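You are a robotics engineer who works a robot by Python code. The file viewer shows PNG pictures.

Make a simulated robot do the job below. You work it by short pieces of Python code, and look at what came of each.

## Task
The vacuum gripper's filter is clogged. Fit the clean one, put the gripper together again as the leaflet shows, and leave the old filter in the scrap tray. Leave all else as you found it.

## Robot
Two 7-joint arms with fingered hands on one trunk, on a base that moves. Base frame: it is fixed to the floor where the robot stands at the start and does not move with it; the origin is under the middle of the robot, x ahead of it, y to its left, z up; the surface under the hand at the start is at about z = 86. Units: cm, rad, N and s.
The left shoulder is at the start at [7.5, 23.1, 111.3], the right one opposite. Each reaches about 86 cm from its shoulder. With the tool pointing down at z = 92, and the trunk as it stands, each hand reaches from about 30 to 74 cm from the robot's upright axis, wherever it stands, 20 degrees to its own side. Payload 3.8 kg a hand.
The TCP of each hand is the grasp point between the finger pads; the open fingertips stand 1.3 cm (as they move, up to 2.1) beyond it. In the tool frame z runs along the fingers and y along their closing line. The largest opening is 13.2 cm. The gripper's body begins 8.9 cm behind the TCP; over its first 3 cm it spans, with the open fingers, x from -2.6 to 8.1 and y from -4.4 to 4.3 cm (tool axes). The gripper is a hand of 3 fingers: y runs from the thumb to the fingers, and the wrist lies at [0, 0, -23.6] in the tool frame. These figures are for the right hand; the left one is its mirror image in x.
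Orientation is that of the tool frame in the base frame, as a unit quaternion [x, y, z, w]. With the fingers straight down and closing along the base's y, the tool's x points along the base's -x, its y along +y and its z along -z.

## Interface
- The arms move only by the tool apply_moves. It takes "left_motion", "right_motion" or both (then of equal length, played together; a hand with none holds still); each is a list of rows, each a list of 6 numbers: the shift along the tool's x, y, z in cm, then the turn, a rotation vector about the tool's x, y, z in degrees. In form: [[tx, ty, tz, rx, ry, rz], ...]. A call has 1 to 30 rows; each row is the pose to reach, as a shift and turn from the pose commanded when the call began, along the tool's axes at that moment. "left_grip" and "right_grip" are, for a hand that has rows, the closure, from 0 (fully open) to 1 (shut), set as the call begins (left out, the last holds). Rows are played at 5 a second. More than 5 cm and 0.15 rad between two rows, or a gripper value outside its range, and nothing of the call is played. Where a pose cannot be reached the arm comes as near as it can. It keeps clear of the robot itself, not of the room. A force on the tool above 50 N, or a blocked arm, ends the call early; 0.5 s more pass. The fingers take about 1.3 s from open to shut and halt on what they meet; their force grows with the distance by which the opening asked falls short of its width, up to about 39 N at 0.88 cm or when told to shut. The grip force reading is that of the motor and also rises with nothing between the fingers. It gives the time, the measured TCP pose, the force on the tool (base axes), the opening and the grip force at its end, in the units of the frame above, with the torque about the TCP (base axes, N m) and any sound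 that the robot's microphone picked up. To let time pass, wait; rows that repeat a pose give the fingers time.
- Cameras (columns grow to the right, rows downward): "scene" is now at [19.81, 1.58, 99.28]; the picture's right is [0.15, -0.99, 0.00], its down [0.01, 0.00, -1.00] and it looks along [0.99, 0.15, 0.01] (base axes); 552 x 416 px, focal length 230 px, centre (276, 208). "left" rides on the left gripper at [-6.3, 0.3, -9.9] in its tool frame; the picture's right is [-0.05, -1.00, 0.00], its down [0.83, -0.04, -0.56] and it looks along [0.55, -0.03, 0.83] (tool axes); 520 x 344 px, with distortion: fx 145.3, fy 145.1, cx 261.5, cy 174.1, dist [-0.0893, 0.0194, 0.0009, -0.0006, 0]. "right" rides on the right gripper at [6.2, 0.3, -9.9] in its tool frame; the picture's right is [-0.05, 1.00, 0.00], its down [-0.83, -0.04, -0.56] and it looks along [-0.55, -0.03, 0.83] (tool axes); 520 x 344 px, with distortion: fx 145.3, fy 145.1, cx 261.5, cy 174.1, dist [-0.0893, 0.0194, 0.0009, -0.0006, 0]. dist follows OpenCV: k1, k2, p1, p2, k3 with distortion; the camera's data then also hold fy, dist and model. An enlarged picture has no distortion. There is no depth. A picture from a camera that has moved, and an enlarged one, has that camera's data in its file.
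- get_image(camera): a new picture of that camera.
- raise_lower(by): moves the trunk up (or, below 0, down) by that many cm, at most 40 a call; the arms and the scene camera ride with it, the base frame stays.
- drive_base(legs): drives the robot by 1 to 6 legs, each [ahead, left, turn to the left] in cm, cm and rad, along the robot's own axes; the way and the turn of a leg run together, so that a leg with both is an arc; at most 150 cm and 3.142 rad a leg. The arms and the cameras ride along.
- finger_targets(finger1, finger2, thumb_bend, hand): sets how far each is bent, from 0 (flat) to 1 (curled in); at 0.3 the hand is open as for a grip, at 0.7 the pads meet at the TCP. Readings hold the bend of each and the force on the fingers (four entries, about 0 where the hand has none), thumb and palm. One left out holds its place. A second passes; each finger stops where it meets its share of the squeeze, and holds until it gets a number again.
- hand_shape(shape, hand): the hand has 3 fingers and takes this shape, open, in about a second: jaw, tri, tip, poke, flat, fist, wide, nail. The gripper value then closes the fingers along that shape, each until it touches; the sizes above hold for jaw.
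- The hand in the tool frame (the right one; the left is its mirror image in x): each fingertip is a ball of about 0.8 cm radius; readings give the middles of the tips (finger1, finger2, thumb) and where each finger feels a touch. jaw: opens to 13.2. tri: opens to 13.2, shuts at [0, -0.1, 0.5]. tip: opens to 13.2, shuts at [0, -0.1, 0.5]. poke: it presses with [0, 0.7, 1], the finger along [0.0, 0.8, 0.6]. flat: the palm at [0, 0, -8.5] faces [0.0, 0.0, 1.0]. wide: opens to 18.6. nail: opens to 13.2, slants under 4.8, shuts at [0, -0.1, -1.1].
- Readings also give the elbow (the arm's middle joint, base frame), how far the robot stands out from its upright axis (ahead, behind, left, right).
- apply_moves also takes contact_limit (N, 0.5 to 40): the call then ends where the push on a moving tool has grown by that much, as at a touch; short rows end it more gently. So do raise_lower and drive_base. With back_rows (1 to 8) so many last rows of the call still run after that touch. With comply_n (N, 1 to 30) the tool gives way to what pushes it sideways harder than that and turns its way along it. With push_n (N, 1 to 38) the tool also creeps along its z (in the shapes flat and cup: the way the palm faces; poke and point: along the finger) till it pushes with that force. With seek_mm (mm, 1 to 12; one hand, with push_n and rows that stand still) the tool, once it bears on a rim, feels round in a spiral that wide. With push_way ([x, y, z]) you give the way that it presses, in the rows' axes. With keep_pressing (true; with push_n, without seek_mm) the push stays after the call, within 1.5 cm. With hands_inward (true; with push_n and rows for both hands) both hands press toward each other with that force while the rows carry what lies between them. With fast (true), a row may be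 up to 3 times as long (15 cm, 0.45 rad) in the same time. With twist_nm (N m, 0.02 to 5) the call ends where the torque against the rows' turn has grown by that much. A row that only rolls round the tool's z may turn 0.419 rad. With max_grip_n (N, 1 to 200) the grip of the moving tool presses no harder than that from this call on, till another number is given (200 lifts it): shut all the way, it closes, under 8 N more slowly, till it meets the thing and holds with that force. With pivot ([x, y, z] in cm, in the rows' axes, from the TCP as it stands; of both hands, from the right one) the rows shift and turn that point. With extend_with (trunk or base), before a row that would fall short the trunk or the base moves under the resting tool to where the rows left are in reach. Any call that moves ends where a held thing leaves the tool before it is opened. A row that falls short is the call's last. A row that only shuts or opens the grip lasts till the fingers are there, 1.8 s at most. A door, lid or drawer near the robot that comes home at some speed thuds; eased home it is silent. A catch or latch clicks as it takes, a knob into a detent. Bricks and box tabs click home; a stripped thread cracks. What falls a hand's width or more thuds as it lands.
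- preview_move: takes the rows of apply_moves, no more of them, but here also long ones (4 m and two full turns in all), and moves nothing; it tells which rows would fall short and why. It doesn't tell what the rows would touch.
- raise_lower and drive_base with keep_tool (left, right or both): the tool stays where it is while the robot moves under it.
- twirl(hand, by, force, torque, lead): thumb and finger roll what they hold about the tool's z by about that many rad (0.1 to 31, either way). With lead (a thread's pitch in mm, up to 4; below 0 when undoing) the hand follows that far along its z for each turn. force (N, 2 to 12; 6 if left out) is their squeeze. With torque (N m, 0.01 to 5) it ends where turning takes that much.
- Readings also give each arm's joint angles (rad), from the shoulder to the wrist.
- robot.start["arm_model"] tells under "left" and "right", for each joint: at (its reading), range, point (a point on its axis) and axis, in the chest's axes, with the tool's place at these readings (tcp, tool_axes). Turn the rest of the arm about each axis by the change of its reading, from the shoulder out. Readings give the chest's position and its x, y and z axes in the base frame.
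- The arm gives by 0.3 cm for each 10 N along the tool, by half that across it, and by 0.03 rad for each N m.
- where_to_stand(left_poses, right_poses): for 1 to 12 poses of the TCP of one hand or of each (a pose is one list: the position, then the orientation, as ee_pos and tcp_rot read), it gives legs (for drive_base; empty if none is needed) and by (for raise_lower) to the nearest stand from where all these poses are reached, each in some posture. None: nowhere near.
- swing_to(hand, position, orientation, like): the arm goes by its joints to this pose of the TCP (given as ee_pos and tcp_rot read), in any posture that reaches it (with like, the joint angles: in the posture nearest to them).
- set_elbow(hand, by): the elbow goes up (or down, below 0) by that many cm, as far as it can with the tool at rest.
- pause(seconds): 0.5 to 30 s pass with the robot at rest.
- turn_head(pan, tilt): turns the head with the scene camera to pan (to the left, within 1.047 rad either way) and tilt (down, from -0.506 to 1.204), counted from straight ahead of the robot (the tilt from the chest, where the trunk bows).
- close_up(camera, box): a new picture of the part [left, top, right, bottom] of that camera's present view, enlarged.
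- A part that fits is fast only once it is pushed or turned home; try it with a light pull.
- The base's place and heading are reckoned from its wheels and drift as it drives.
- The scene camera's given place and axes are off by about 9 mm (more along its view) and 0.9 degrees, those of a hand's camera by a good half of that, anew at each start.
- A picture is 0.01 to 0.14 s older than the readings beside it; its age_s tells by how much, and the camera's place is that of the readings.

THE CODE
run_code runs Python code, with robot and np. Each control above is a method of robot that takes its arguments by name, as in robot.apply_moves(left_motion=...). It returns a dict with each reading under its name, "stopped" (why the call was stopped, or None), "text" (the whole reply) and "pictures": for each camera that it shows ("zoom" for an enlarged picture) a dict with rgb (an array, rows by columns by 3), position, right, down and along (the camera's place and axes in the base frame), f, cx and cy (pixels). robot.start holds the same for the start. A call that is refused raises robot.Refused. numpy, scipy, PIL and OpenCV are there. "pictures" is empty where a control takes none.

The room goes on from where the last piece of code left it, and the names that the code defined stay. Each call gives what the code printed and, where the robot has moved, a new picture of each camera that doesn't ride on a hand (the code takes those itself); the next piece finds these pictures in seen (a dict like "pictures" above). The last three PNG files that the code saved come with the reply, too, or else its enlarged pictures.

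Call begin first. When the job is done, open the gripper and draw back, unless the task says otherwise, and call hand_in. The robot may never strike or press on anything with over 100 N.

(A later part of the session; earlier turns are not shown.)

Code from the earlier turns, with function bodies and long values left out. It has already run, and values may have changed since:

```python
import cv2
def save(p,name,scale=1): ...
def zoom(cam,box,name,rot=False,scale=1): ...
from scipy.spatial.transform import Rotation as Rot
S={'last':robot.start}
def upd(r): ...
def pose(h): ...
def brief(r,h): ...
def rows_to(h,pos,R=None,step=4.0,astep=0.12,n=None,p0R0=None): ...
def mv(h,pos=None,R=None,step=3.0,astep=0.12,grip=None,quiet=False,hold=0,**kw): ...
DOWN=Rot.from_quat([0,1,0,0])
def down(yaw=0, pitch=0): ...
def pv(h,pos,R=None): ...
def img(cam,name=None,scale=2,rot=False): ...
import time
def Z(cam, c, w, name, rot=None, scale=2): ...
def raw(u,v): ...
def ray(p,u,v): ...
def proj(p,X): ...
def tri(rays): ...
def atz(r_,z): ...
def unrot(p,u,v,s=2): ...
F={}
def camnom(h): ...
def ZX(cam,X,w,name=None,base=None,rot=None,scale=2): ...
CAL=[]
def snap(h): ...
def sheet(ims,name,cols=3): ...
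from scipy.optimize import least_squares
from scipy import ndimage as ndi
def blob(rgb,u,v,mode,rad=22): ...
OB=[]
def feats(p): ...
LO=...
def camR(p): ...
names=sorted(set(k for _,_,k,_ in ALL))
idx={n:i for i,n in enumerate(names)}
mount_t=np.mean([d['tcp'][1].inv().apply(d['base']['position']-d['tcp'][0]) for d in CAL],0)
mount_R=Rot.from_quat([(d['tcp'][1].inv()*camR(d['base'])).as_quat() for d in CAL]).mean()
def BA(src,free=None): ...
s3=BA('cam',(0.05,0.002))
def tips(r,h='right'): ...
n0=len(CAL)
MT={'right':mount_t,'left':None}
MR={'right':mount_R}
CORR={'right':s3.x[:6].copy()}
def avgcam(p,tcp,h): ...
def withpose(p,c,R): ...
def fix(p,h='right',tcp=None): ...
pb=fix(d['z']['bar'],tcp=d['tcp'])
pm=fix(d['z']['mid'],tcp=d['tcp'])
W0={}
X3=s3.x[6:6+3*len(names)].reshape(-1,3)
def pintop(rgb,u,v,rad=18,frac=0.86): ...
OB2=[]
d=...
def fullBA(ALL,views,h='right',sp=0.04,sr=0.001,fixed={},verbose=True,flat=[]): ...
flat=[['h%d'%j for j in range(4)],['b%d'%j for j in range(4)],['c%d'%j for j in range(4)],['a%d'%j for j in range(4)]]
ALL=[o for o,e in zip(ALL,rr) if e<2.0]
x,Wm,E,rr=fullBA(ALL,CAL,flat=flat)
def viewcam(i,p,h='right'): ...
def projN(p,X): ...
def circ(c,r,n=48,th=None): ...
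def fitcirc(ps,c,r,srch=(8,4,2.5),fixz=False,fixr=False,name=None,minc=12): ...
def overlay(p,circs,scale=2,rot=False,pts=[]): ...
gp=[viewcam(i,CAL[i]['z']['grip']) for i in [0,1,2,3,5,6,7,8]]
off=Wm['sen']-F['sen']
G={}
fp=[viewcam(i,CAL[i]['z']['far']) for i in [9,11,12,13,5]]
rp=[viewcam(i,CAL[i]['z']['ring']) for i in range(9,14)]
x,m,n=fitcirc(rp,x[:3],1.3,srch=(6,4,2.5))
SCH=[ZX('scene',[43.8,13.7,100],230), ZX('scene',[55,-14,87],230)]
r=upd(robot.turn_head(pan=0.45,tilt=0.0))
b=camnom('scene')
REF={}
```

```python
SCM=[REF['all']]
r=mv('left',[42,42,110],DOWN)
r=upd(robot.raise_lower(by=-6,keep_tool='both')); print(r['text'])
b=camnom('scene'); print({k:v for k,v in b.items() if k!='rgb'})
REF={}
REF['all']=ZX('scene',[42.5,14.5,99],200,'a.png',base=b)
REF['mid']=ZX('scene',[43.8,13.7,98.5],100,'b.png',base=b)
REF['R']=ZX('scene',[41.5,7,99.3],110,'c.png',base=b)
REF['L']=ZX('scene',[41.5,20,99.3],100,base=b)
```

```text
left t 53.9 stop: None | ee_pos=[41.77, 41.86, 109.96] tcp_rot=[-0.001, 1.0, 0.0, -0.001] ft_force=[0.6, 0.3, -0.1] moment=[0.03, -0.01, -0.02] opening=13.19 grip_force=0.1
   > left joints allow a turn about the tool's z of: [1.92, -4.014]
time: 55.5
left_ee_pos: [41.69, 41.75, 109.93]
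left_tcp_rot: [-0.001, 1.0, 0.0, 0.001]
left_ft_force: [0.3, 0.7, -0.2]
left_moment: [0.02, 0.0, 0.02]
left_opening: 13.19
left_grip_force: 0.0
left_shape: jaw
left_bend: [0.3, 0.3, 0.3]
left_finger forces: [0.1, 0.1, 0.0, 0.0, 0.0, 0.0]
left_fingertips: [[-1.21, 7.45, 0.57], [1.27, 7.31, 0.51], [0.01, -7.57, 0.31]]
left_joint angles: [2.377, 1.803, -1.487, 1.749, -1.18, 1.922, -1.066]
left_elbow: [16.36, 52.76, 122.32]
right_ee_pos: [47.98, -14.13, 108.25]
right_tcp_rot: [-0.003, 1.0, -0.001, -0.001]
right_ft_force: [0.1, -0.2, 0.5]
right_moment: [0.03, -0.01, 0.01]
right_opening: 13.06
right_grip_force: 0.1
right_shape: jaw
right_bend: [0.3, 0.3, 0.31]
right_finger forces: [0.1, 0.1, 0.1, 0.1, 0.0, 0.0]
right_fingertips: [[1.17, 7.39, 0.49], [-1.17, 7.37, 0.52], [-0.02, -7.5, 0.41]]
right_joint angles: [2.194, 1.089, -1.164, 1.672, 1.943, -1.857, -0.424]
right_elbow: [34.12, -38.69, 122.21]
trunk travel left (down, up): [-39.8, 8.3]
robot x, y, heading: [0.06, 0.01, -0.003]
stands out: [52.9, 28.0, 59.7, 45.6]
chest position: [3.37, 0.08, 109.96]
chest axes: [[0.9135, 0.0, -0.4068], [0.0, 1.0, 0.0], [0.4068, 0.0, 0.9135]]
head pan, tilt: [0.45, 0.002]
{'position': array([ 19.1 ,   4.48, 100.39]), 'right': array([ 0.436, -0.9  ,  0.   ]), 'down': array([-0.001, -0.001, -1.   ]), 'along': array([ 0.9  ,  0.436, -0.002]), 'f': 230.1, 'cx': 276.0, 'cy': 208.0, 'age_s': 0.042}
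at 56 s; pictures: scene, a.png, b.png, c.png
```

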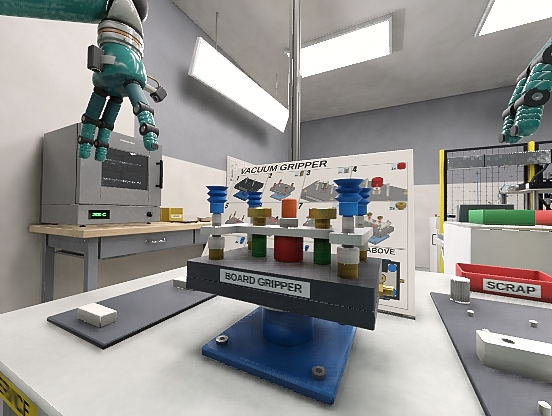

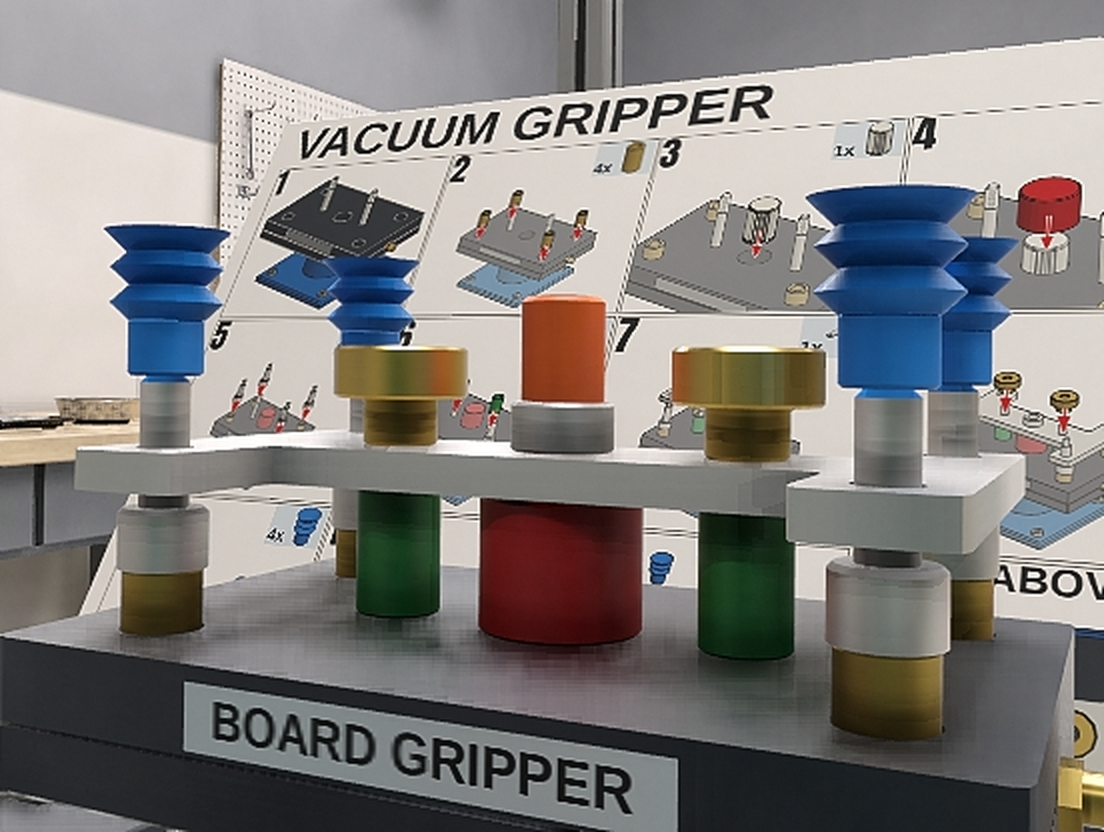

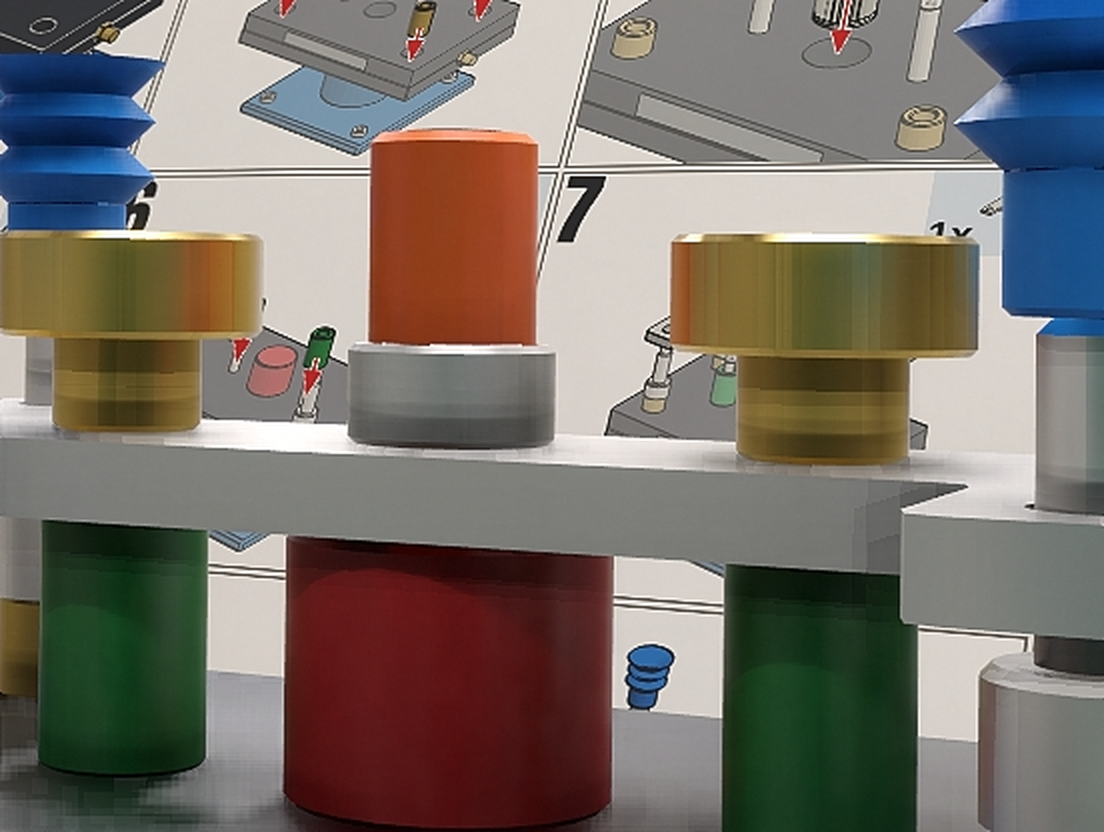

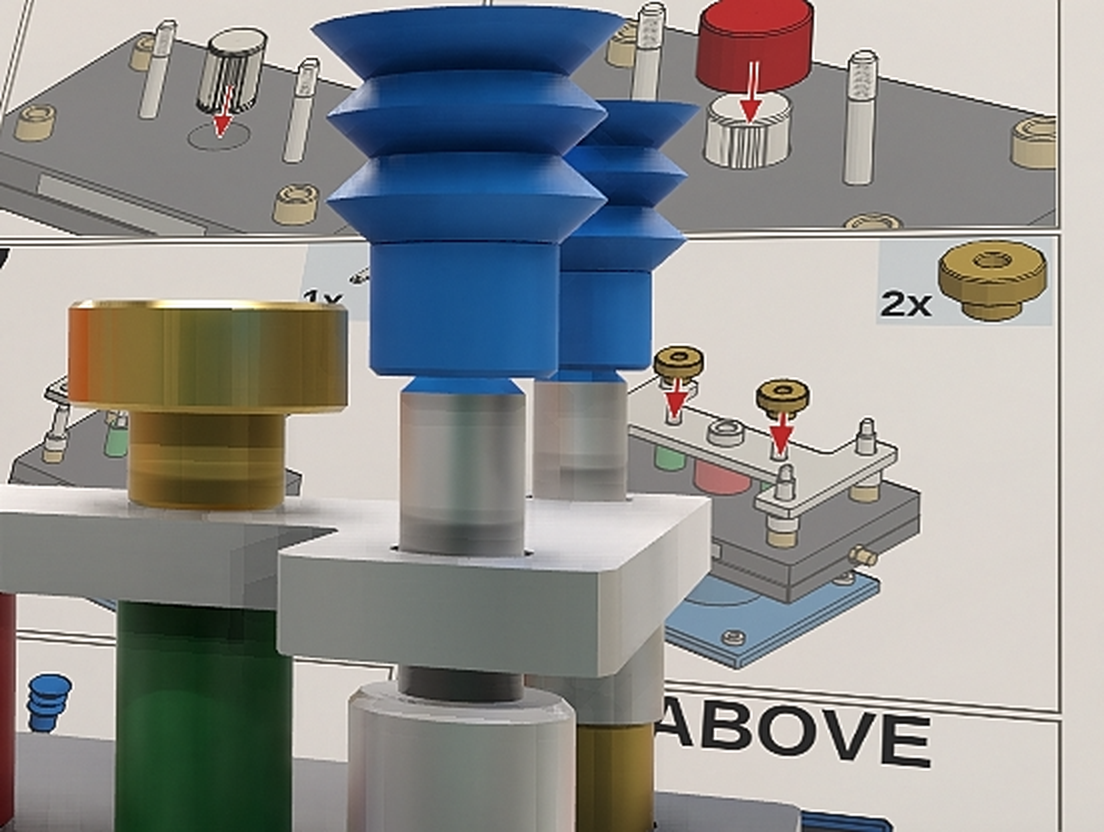

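```python
SCL=REF['all']
man=[(SCL,(165,229),'cNL'),(SCL,(373,260),'cFL'),(SCL,(892.5,190.5),'cNR'),(SCL,(563.5,296),'sen'),
     (SCM[0],(150,227),'cNL'),(SCM[0],(370,165),'cFL'),(SCM[0],(899,340),'cNR'),(SCM[0],(969,233),'cFR'),(SCM[0],(563,290),'sen')]
def fixs(p,x=None):
    x=CORR['scene'] if x is None else x; R=camR(p)
    return withpose(p,np.asarray(p['position'])+R.apply(x[:3]),R*Rot.from_rotvec(x[3:6]))
def res(x): return np.r_[np.concatenate([projN(fixs(p,x),G[k][:3])-(np.array(uv)+.5)/2 for p,uv,k in man]),x[:3]/1.0,x[3:]/0.02]
s=least_squares(res,np.zeros(6)); CORR['scene']=s.x; print(s.x[:3],np.degrees(s.x[3:]),res(s.x)[:-6])
# add mat pins from the high view
q=fixs(SCH[1]); extra=[]
for n in Wm:
    if n[0] in 'abc' and len(n)==2:
        u,v=projN(q,Wm[n]); print(n,round(u,1),round(v,1),end='; ')
sheet([overlay(fixs(SCH[0]),G.values(),2),overlay(q,G.values(),2,pts=[Wm[n] for n in Wm if len(n)==2]),overlay(fixs(SCM[0]),G.values(),2),overlay(fixs(SCL),G.values(),2)],'a.png',2)
robot.pause(seconds=0.5)
```

```text
[0.968 0.094 0.792] [ 1.052  0.049 -0.761] [ 0.405  0.001 -0.717 -0.029 -0.538  1.085  0.176 -0.562 -0.37  -0.514 -0.201  0.014  0.102 -0.346  1.199 -0.498 -0.073  0.634]
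a0 188.0 644.6; a1 389.7 689.6; a2 616.9 740.6; a3 876.0 798.7; b0 120.9 381.1; b1 242.5 399.1; b2 373.6 418.7; b3 514.9 439.5; c0 103.3 311.6; c1 204.7 324.6; c2 312.7 338.4; c3 427.9 353.1;
at 56 s; pictures: scene
```

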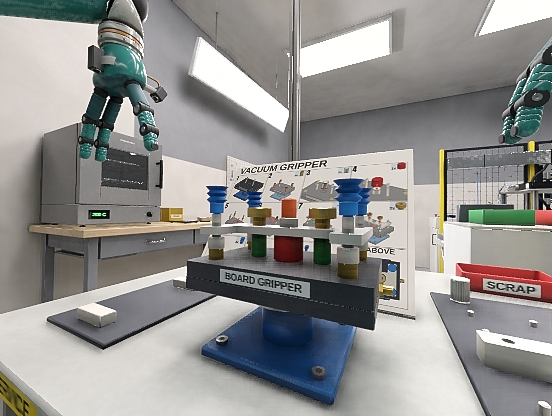

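View /workdir/runs/start0/a.png

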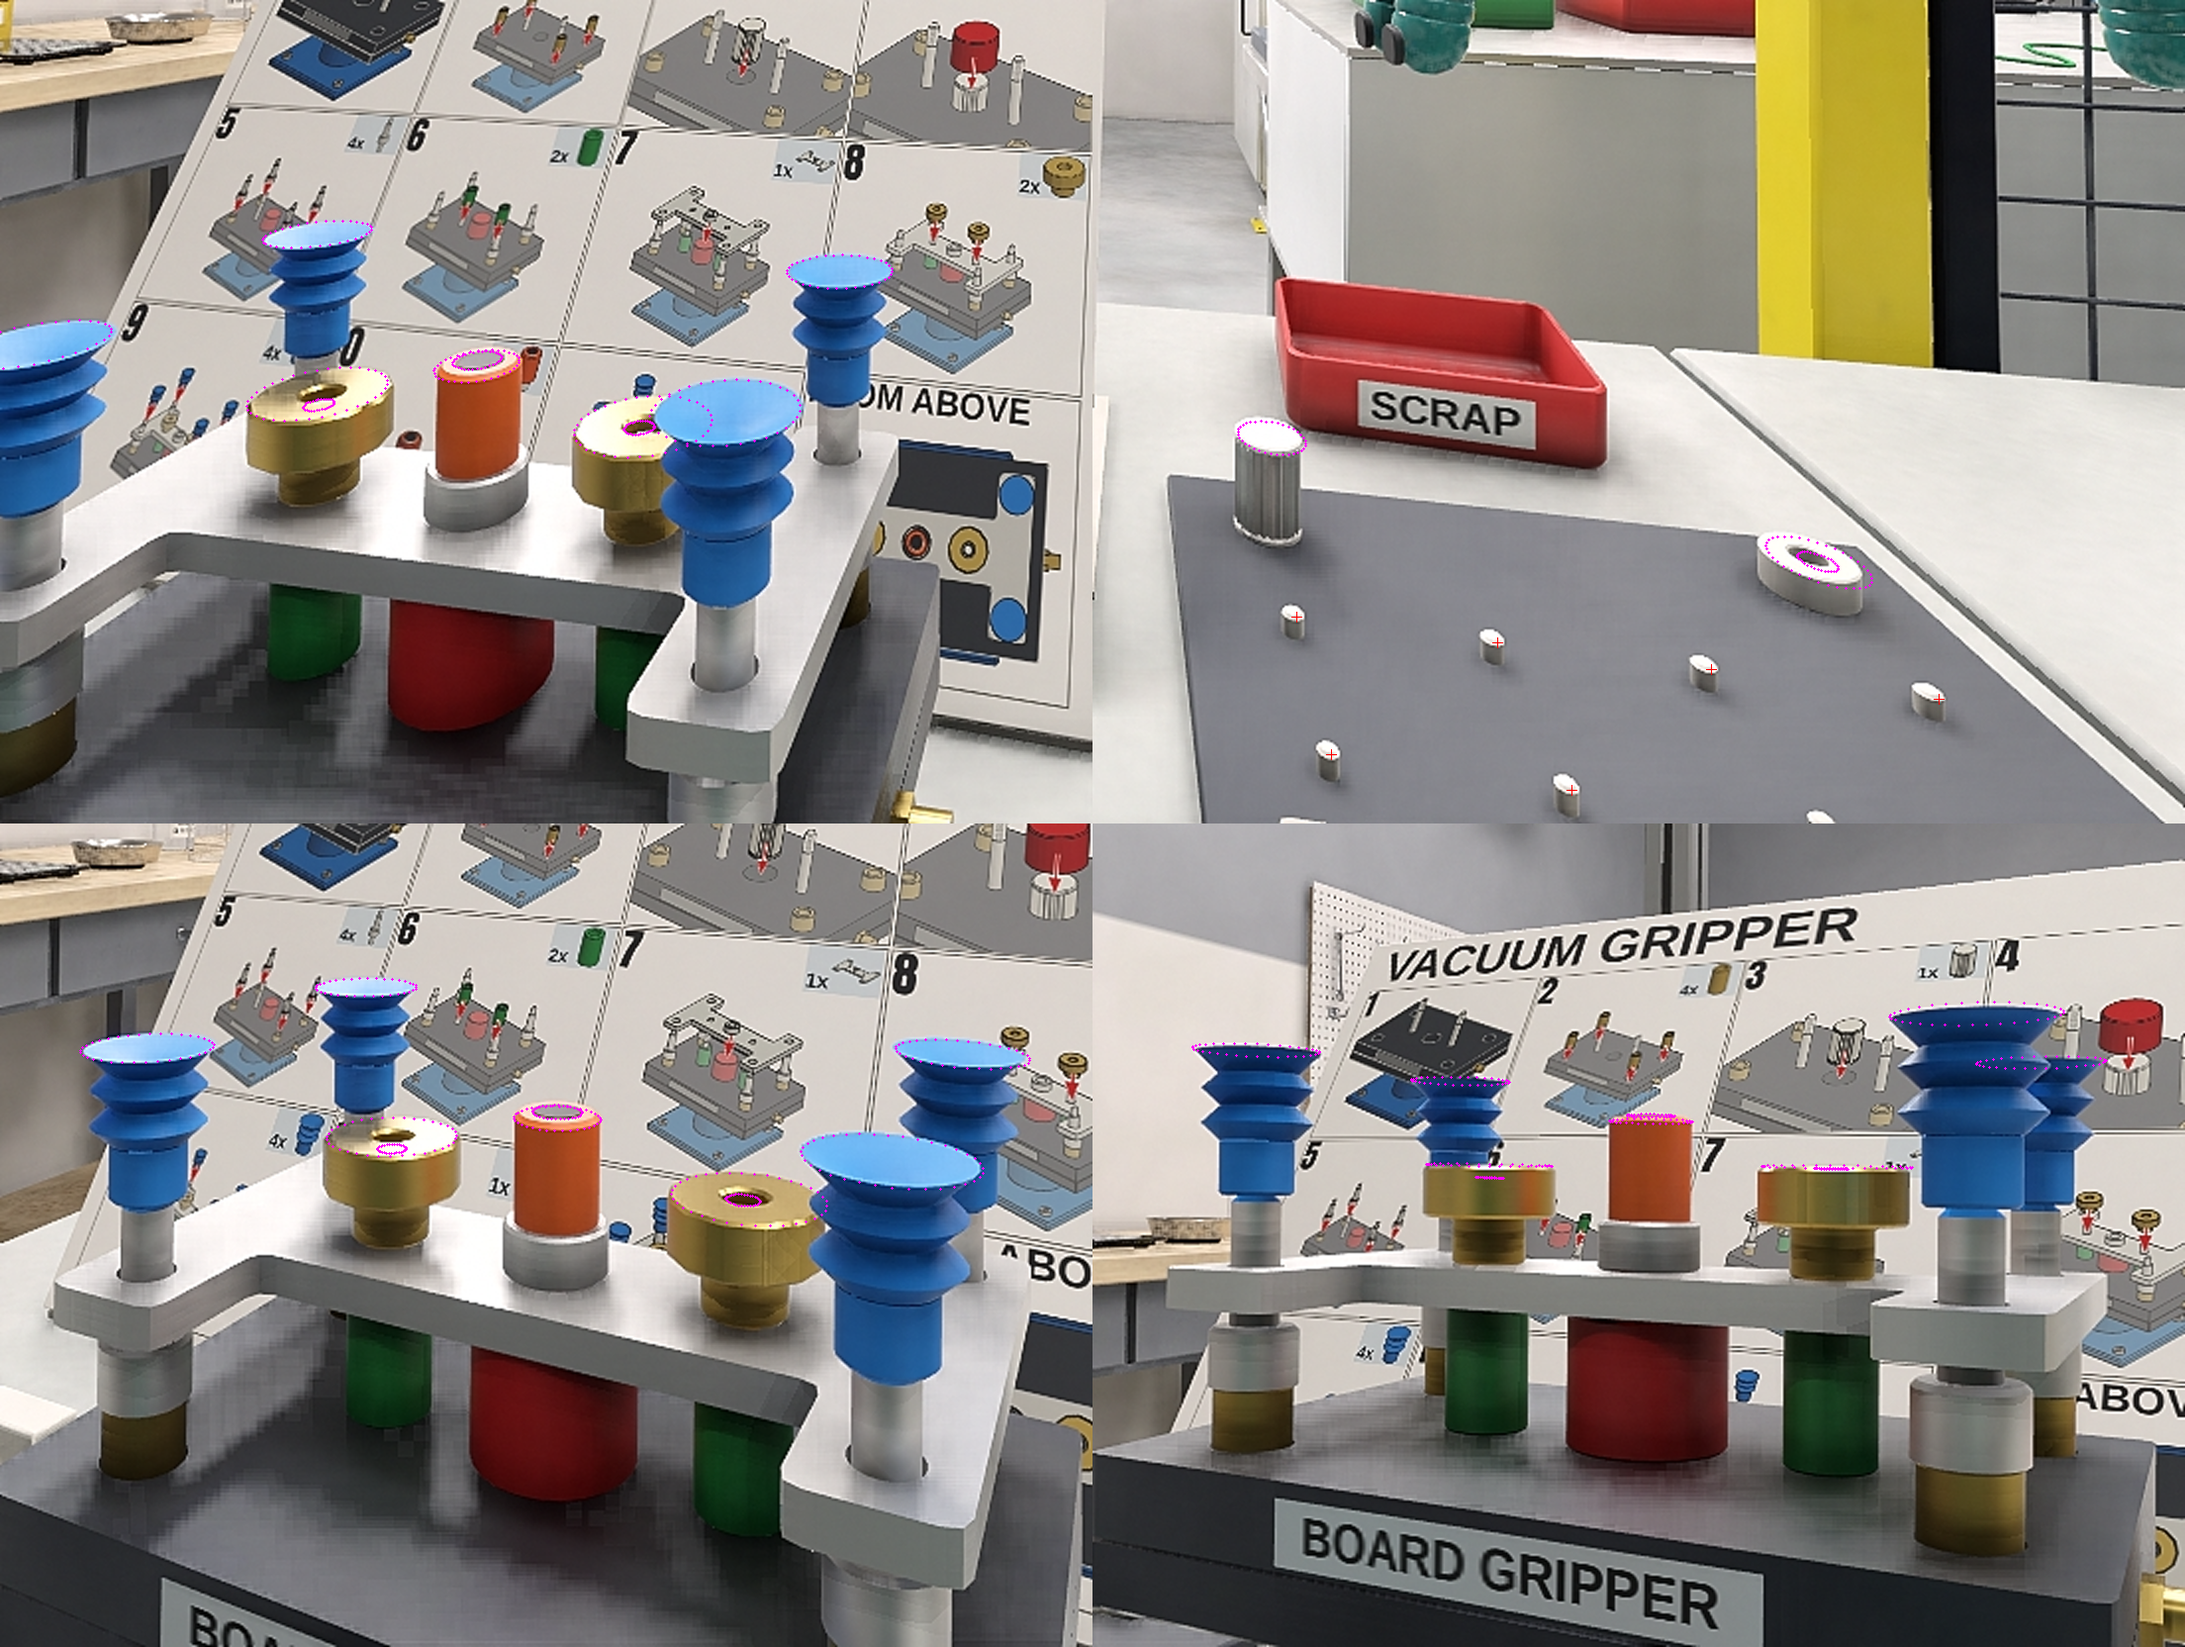

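```python
for n,uv in {'c0':(1306,619),'c1':(1507,643),'c2':(1721,671),'c3':(1948,699),'b0':(1342,757),'b1':(1582,793)}.items():
    G[n]=np.r_[Wm[n],0.3]; man.append((SCH[1],(uv[0]-1104,uv[1]),n))
man.append((SCH[1],(1833-1104,563),'ring')); man.append((SCH[1],(1283-1104,440),'filt'))
s=least_squares(res,CORR['scene']); CORR['scene']=s.x; print(s.x[:3],np.degrees(s.x[3:]),res(s.x)[:-6])
for n in ['c0','c1','c2','c3','b0','b1']: G.pop(n)
def zat(p,u,v,xy,r=0,s=2):
    o,d=ray(p,(u+.5)/s,(v+.5)/s); D=np.linalg.norm(np.array(xy[:2])-o[:2])-r
    return o[2]+d[2]*D/np.linalg.norm(d[:2])
def wid(p,u1,u2,v,xy,s=2):
    o,d1=ray(p,(u1+.5)/s,(v+.5)/s); o,d2=ray(p,(u2+.5)/s,(v+.5)/s)
    a=abs(np.arctan2(d1[1],d1[0])-np.arctan2(d2[1],d2[0])); return 2*np.linalg.norm(np.array(xy[:2])-o[:2])*np.sin(a/2)
q=fixs(REF['R']); c=G['cNR']
for nm,u1,u2,v in [('lip',313,628,22),('val1',364,570,78),('bel1',327,607,116),('val2',366,568,156),('bel2',327,607,200),('necktop',370,560,243),('neckbot',370,557,373),('stemtop',400,525,392),('plate top',400,525,550),('collar',350,577,712)]:
    print(nm,'z',round(zat(q,(u1+u2)/2,v,c),2),'dia',round(wid(q,u1,u2,v,c),2))
q=fixs(REF['mid']); c=G['sen']
for nm,u1,u2,v in [('sen top',371,539,140),('boss top',348,555,350),('boss bot',348,555,440),('cap bot',283,612,797)]:
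    print(nm,'z',round(zat(q,(u1+u2)/2,v,c),2),'dia',round(wid(q,u1,u2,v,c),2))
c=G['nRo']
for nm,u1,u2,v in [('nut top',671,980,236),('nut head bot',671,980,353),('nut bot',737,908,457),('spacer',723,917,700)]:
    print(nm,'z',round(zat(q,(u1+u2)/2,v,c),2),'dia',round(wid(q,u1,u2,v,c),2))
q=fixs(SCH[1]); print('filter bottom',zat(q,1281-1104,538,G['filt']), 'pin bottom',zat(q,1582-1104,819,Wm['b1']),wid(q,1570-1104,1595-1104,800,Wm['b1']))
qh=fixs(SCH[1]); 
for uv in [(1292,283),(1553,307),(1620,385),(1303,358)]: print('tray rim',atz(ray(qh,(uv[0]-1104)/2,uv[1]/2),89.0))
print('tray bottom',atz(ray(qh,(1618-1104)/2,473/2),86.2))
q=fixs(REF['all']); 
```

```text
[0.866 0.027 0.75 ] [ 0.905  0.274 -0.803] [ 0.553 -0.032 -1.131 -0.335 -0.21   2.121  0.155 -0.432 -0.135 -0.702 -0.629 -0.463  0.164 -0.347  0.323 -0.799 -0.165  0.292  0.358 -0.052  0.571
  0.653  0.721  0.091  1.278  0.44  -0.058 -0.021  0.63  -0.395 -1.963 -0.182 -0.874 -0.6  ]
lip z 103.01 dia 2.47
val1 z 102.55 dia 1.62
bel1 z 102.23 dia 2.19
val2 z 101.9 dia 1.58
bel2 z 101.54 dia 2.19
necktop z 101.19 dia 1.49
neckbot z 100.12 dia 1.46
stemtop z 99.96 dia 0.98
plate top z 98.67 dia 0.98
collar z 97.34 dia 1.77
sen top z 101.69 dia 1.68
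boss top z 99.58 dia 2.07
boss bot z 98.67 dia 2.07
cap bot z 95.1 dia 3.28
nut top z 100.75 dia 2.83
nut head bot z 99.65 dia 2.83
nut bot z 98.68 dia 1.57
spacer z 96.41 dia 1.78
filter bottom 86.59307130467403 pin bottom 86.63971095185039 0.5609450602946618
tray rim [ 84.535 -10.272  89.   ]
tray rim [ 83.63  -23.058  89.   ]
tray rim [ 74.835 -22.383  89.   ]
tray rim [75.089 -9.1   89.   ]
tray bottom [ 72.807 -21.404  86.2  ]
at 56 s; pictures: none, as the robot has not moved
```

```python
PAN=-1.35
C0=np.array([43.79,13.725])
def gl(dx,dy):
    a=np.radians(PAN); return C0+np.array([dx*np.cos(a)-dy*np.sin(a),dx*np.sin(a)+dy*np.cos(a)])
SITE={'sen':gl(0,0),'nL':gl(0,3.8),'nR':gl(0,-3.8),'cFL':gl(3.8,7),'cFR':gl(3.8,-7),'cNL':gl(-3.8,7),'cNR':gl(-3.8,-7)}
print(SITE)
def est(h='right'):
    # averaged estimate of the TCP pose + corrected raw camera
    b=camnom(h); c,R=avgcam(b,pose(h),h); Rt=R*MR[h].inv(); return c-Rt.apply(MT[h]),Rt,b
def fine(h,pos,R,step=1.0,tol=0.06,it=2,**kw):
    for i in range(it):
        p,Rt,b=est(h)
        e=np.linalg.norm(np.array(pos)-p); ea=(Rt.inv()*R).magnitude()
        if e<tol and ea<0.004: break
        rows=rows_to(h,pos,R,step,0.12,p0R0=(p,Rt)); r=upd(robot.apply_moves(**{h+'_motion':rows+[rows[-1]]},**kw))
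        if r['stopped']: print('STOP',r['stopped']); break
    p,Rt,b=est(h); print('at',p,'err',p-np.array(pos),'rot err deg',np.degrees((Rt*R.inv()).as_rotvec())); return p,Rt
def rel(h,d=(0,0,0),n=1,hold=0,rot=(0,0,0),quiet=False,grip=None,**kw):
    # shift d in base axes, turn rot (deg, base axes)
    R0=pose(h)[1]; dd=R0.inv().apply(np.array(d,float)); rr=R0.inv().apply(np.array(rot,float))
    rows=[list(map(float,np.r_[dd*i/n,rr*i/n])) for i in range(1,n+1)]; rows+=[rows[-1]]*hold
    a={h+'_motion':rows}
    if grip is not None: a[h+'_grip']=grip
    r=upd(robot.apply_moves(**a,**kw))
    if not quiet: brief(r,h)
    return r
def yc(r): return (-0.13+(r+.75)-np.sqrt((r+.75)**2-1.44))/2
def tcp_for(xy,zball,r,R): return np.r_[xy,zball]-R.apply([0,yc(r),0.47])
def look(X,h='right',ws=100,wh=130,circs=[],pts=[],name='a.png'):
    ps=fixs(ZX('scene',X,ws)); ph=fix(ZX(h,X,wh),h,pose(h))
    A=overlay(ps,circs,2,pts=pts); B=overlay(ph,circs,2,rot=(h=='right'),pts=pts)
    A=cv2.resize(A,None,fx=0.85,fy=0.85,interpolation=cv2.INTER_AREA); B=cv2.resize(B,None,fx=0.9,fy=0.9,interpolation=cv2.INTER_AREA)
    sheet([A,B],name,2); return ps,ph
RG=down(-90+PAN)
pv('right',[44,13.7,110],RG)
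r=mv('right',[46,-8,111],down(-45),grip=0.72)
r=mv('right',np.r_[SITE['sen'],110],RG)
T=tcp_for(SITE['sen'],100.85,0.85,RG); print(T)
fine('right',T+[0,0,3],RG,step=1.5)
ps,ph=look([43.8,13.7,102],ws=140,wh=160,circs=[G['sen'],G['seno'],G['nLo'],G['nRo']])
print(S['last']['text'])
```

```text
{'sen': array([43.79 , 13.725]), 'nL': array([43.88 , 17.524]), 'nR': array([43.7  ,  9.926]), 'cFL': array([47.754, 20.634]), 'cFR': array([47.424,  6.637]), 'cNL': array([40.156, 20.813]), 'cNR': array([39.826,  6.816])}
every row is in reach
right fingertips at the last pose, as now bent (base frame): [[51.5, 14.7, 109.5], [51.5, 12.3, 109.5], [36.6, 13.9, 109.6]]
right t 57.9 stop: None | ee_pos=[46.06, -7.95, 110.82] tcp_rot=[0.387, 0.922, -0.001, -0.001] ft_force=[0.6, -0.2, 0.1] moment=[-0.04, -0.02, 0.02] opening=4.21 grip_force=8.3
   > right joints allow a turn about the tool's z of: [2.793, -3.491]
right t 60.1 stop: None | ee_pos=[43.53, 13.56, 110.19] tcp_rot=[0.712, 0.703, 0.001, -0.001] ft_force=[-0.9, 0.0, 0.0] moment=[-0.02, -0.02, 0.03] opening=3.59 grip_force=0.1
   > right joints allow a turn about the tool's z of: [1.92, -4.363]
[ 43.584  13.73  101.32 ]
at [ 43.663  13.759 104.28 ] err [ 0.079  0.029 -0.04 ] rot err deg [ 0.17  -0.072  0.132]
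time: 61.9
left_ee_pos: [41.8, 41.79, 109.8]
left_tcp_rot: [-0.001, 1.0, 0.0, 0.001]
left_ft_force: [0.4, 1.0, -1.1]
left_moment: [0.03, -0.02, -0.01]
left_opening: 13.19
left_grip_force: 0.0
left_shape: jaw
left_bend: [0.3, 0.3, 0.3]
left_finger forces: [0.0, 0.0, 0.0, 0.1, 0.0, 0.0]
left_fingertips: [[-1.21, 7.45, 0.57], [1.27, 7.31, 0.51], [0.01, -7.57, 0.31]]
left_joint angles: [2.381, 1.803, -1.484, 1.744, -1.18, 1.927, -1.068]
left_elbow: [16.42, 52.72, 122.09]
right_ee_pos: [43.65, 13.75, 104.29]
right_tcp_rot: [0.715, 0.699, 0.001, 0.0]
right_ft_force: [-0.6, 0.9, 0.1]
right_moment: [0.03, 0.01, 0.0]
right_opening: 3.59
right_grip_force: 0.0
right_shape: jaw
right_bend: [0.59, 0.59, 0.59]
right_finger forces: [0.0, 0.1, 0.1, 0.0, 0.0, 0.1]
right_fingertips: [[1.25, 2.55, 0.52], [-1.24, 2.6, 0.41], [-0.01, -2.68, 0.36]]
right_joint angles: [2.498, 0.375, -1.48, 1.241, 2.089, -1.573, 1.403]
right_elbow: [35.48, -15.03, 126.63]
right joints allow a turn about the tool's z of: [1.92, -4.363]
trunk travel left (down, up): [-39.8, 8.3]
robot x, y, heading: [0.06, 0.01, -0.003]
stands out: [50.5, 28.0, 59.7, 30.3]
chest position: [3.51, 0.07, 109.84]
chest axes: [[0.9121, 0.0, -0.41], [0.0, 1.0, 0.0], [0.41, 0.0, 0.9121]]
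head pan, tilt: [0.45, 0.002]
at 62 s; pictures: scene, a.png
```

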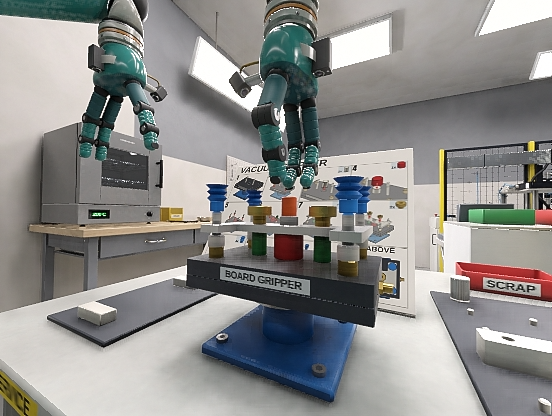

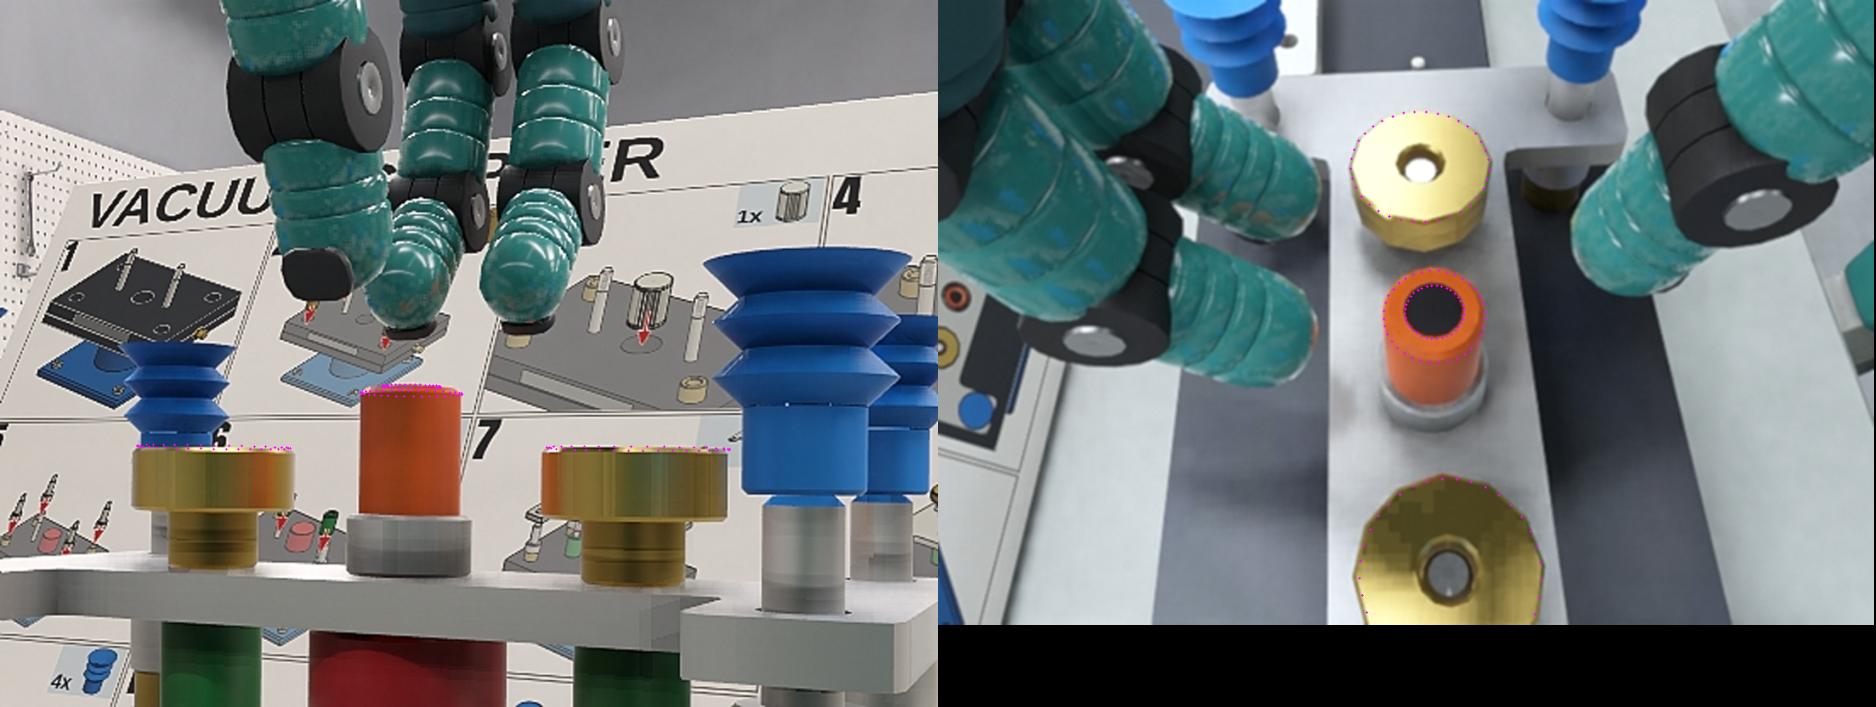

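```python
def tipsW(h='right',tcp=None):
    p,R=tcp if tcp else est(h)[:2]; return p+R.apply(np.array(S['last'][h+'_fingertips']))
def drawballs(a,p,Xs,r=0.8,scale=2):
    for X in Xs:
        d=X-np.asarray(p['position']); D=np.linalg.norm(d); d/=D; e1=np.cross(d,[0.3,0.1,1]); e1/=np.linalg.norm(e1); e2=np.cross(d,e1)
        th=np.linspace(0,2*np.pi,40); uv=projN(p,X+r*(np.outer(np.cos(th),e1)+np.outer(np.sin(th),e2)))*scale-.5
        for u,v in uv: cv2.circle(a,(int(round(u)),int(round(v))),1,(255,255,0),-1)
def look(X,h='right',ws=110,wh=130,circs=[],pts=[],name='a.png',balls=False):
    ps=fixs(ZX('scene',X,ws)); ph=fix(ZX(h,X,wh),h,pose(h))
    A=overlay(ps,circs,2,pts=pts); B=overlay(ph,circs,2,pts=pts)
    if balls:
        Xs=tipsW(h); drawballs(A,ps,Xs); drawballs(B,ph,Xs)
    B=B[::-1,::-1].copy()
    A=cv2.resize(A,None,fx=0.85,fy=0.85,interpolation=cv2.INTER_AREA); B=cv2.resize(B,None,fx=0.9,fy=0.9,interpolation=cv2.INTER_AREA)
    sheet([A,B],name,2); return ps,ph
fine('right',T,RG,step=0.75,contact_limit=4)
ps,ph=look([43.8,13.7,101],circs=[G['sen'],G['seno']],balls=True)
```

```text
at [ 43.468  13.783 101.316] err [-0.116  0.053 -0.004] rot err deg [-0.601  0.257  0.133]
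at 64 s; pictures: scene, a.png
```

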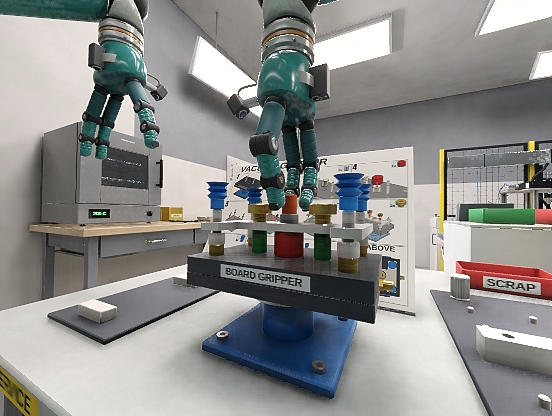

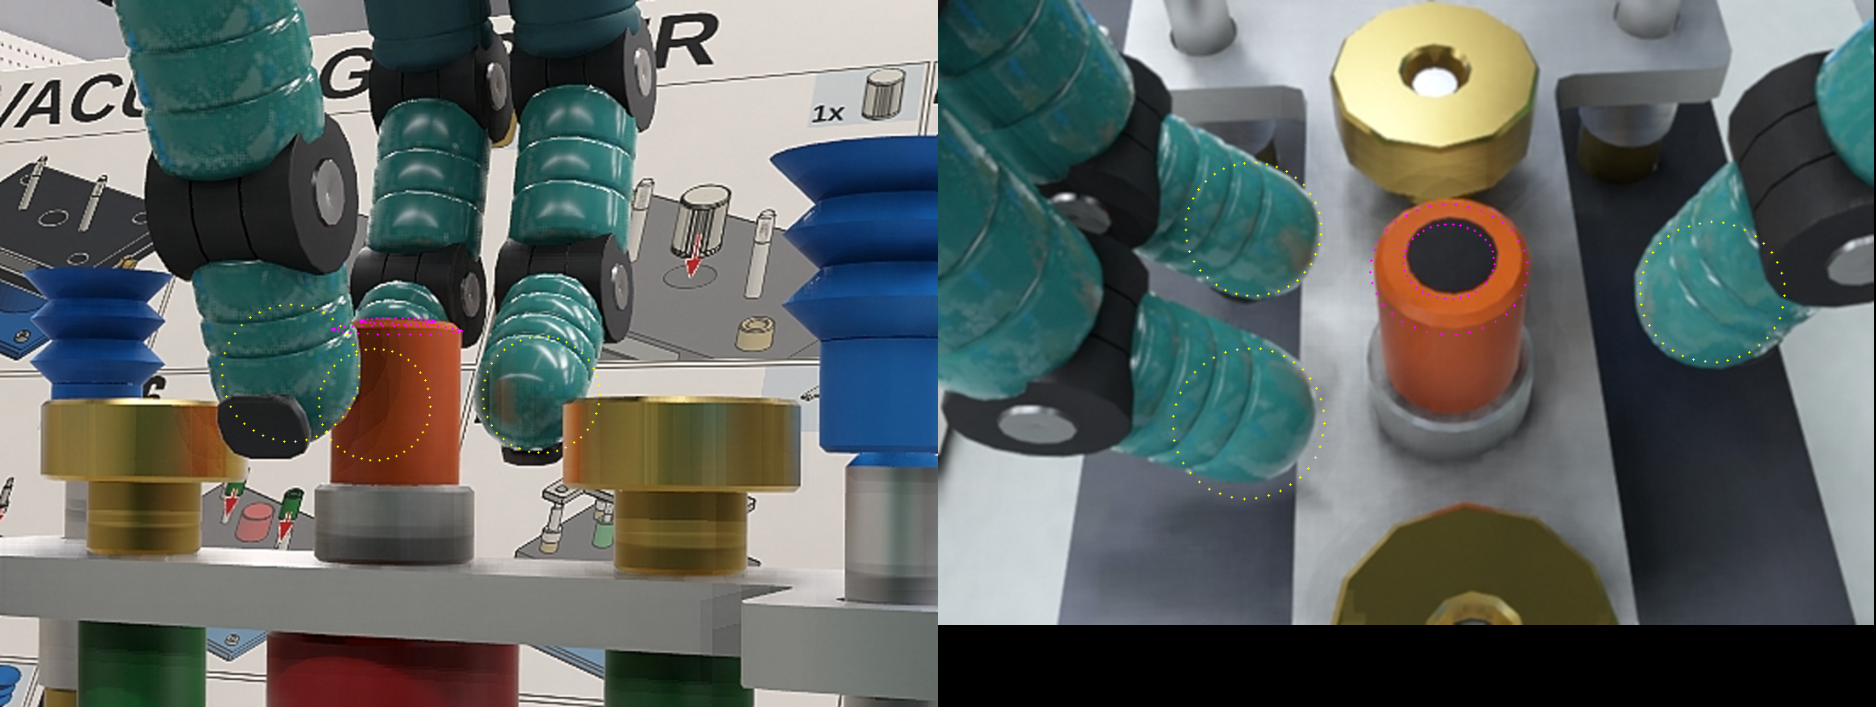

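```python
import re,ast
def _pt(h,row):
    t=robot.preview_move(**{h+'_motion':[row]})['text']
    m=re.search(h+r' fingertips at the last pose.*?: (\[\[.*?\]\])',t); return np.array(ast.literal_eval(m.group(1)))
def cmdpose(h='right'):
    a=_pt(h,[0,0,0,0,0,0]); x=(_pt(h,[150,0,0,0,0,0])-a).mean(0); z=(_pt(h,[0,0,-150,0,0,0])-a).mean(0)
    z=-z/np.linalg.norm(z); x=x-z*(x@z); x/=np.linalg.norm(x); R=Rot.from_matrix(np.c_[x,np.cross(z,x),z])
    return (a-R.apply(np.array(S['last'][h+'_fingertips']))).mean(0),R
t0=time.time(); pc,Rc=cmdpose(); print(time.time()-t0)
print(pc,pc-T,np.degrees((Rc*RG.inv()).as_rotvec()))
r=upd(robot.pause(seconds=1.0)); brief(r,'right'); p,Rt,b=est(); print(p-T,np.degrees((Rt*RG.inv()).as_rotvec()))
pc,Rc=cmdpose(); print(pc,pc-T,np.degrees((Rc*RG.inv()).as_rotvec()))
```

```text
1.715719223022461
[ 43.477  13.856 101.364] [-0.107  0.126  0.044] [-0.357  0.063 -0.064]
right t 65.1 stop: None | ee_pos=[43.51, 13.81, 101.33] tcp_rot=[0.715, 0.699, -0.005, 0.003] ft_force=[-0.8, 0.2, -0.1] moment=[0.03, 0.0, 0.0] opening=3.59 grip_force=0.0
[-0.075  0.026  0.005] [-0.589  0.245  0.119]
[ 43.477  13.856 101.364] [-0.107  0.126  0.044] [-0.357  0.063 -0.064]
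at 65 s; pictures: scene
```

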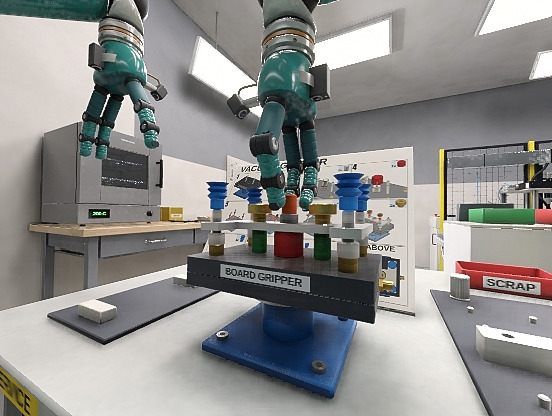

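```python
def go(h,pos,R,step=3.0,astep=0.12,hold=0,grip=None,quiet=False,**kw):
    pr=cmdpose(h)
    rows=rows_to(h,pos,R,step,astep,p0R0=pr)
    if len(rows)+hold>30: rows=rows_to(h,pos,R,n=30-hold,p0R0=pr)
    a={h+'_motion':rows+[rows[-1]]*hold}
    if grip is not None: a[h+'_grip']=grip
    r=upd(robot.apply_moves(**a,**kw))
    if not quiet: brief(r,h)
    return r
def grip(h,g,n=3,**kw):
    r=upd(robot.apply_moves(**{h+'_motion':[[0]*6]*n,h+'_grip':g},**kw)); brief(r,h)
    print('   tips',r[h+'_fingertips'],'ff',r[h+'_finger forces']); return r
go('right',T,RG,hold=1)
r=grip('right',1.0,max_grip_n=15)
r=upd(robot.pause(seconds=0.7)); print(r['text'])
ps,ph=look([43.8,13.7,101],circs=[G['sen'],G['seno']],balls=True)
```

```text
right t 65.7 stop: None | ee_pos=[43.6, 13.57, 101.41] tcp_rot=[0.715, 0.699, 0.001, 0.0] ft_force=[-0.7, 0.0, -1.1] moment=[-0.01, -0.01, -0.01] opening=3.59 grip_force=0.0
   > right joints allow a turn about the tool's z of: [1.92, -4.538]
right t 67.5 stop: None | ee_pos=[43.62, 13.62, 101.39] tcp_rot=[0.714, 0.7, 0.001, 0.0] ft_force=[-0.4, 0.0, -1.1] moment=[-0.03, -0.01, -0.01] opening=0.68 grip_force=10.5
   > right joints allow a turn about the tool's z of: [1.92, -4.538]
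   tips [[1.21, 1.07, 0.63], [-1.21, 1.02, 0.44], [0.03, -1.28, 0.38]] ff [6.1, 3.6, 0.0, 0.1, 10.3, 0.0]
time: 68.2
left_ee_pos: [41.79, 41.79, 109.8]
left_tcp_rot: [-0.001, 1.0, 0.001, 0.001]
left_ft_force: [0.7, -0.2, -0.1]
left_mean force: [-0.36, 0.04, -0.45]
left_moment: [0.02, 0.0, 0.01]
left_opening: 13.19
left_grip_force: 0.1
left_shape: jaw
left_bend: [0.3, 0.3, 0.3]
left_finger forces: [0.0, 0.0, 0.0, 0.0, 0.0, 0.0]
left_fingertips: [[-1.21, 7.45, 0.57], [1.27, 7.31, 0.51], [0.01, -7.57, 0.31]]
left_joint angles: [2.388, 1.803, -1.478, 1.742, -1.178, 1.936, -1.066]
left_elbow: [16.33, 52.48, 121.88]
right_ee_pos: [43.63, 13.62, 101.39]
right_tcp_rot: [0.714, 0.7, 0.001, 0.0]
right_ft_force: [-1.2, -0.1, -0.5]
right_mean force: [-0.44, -0.18, 0.27]
right_moment: [0.02, -0.02, -0.03]
right_opening: 0.62
right_grip_force: 10.2
right_shape: jaw
right_bend: [0.68, 0.69, 0.67]
right_finger forces: [5.9, 3.7, 0.1, 0.1, 10.6, 0.1]
right_fingertips: [[1.21, 1.07, 0.63], [-1.21, 1.02, 0.44], [0.03, -1.28, 0.38]]
right_touch: [[0.61, 0.76, 0.64], [-0.68, 0.55, 0.55], [0.05, -0.64, 0.42]]
right_joint angles: [2.478, 0.382, -1.52, 1.297, 2.079, -1.508, 1.426]
right_elbow: [35.98, -15.54, 125.17]
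trunk travel left (down, up): [-39.8, 8.3]
robot x, y, heading: [0.06, 0.01, -0.003]
stands out: [50.5, 28.0, 59.7, 30.3]
chest position: [3.52, -0.09, 109.65]
chest axes: [[0.9102, 0.0, -0.4141], [0.0, 1.0, 0.0], [0.4141, 0.0, 0.9102]]
head pan, tilt: [0.45, 0.002]
at 68 s; pictures: scene, a.png
```

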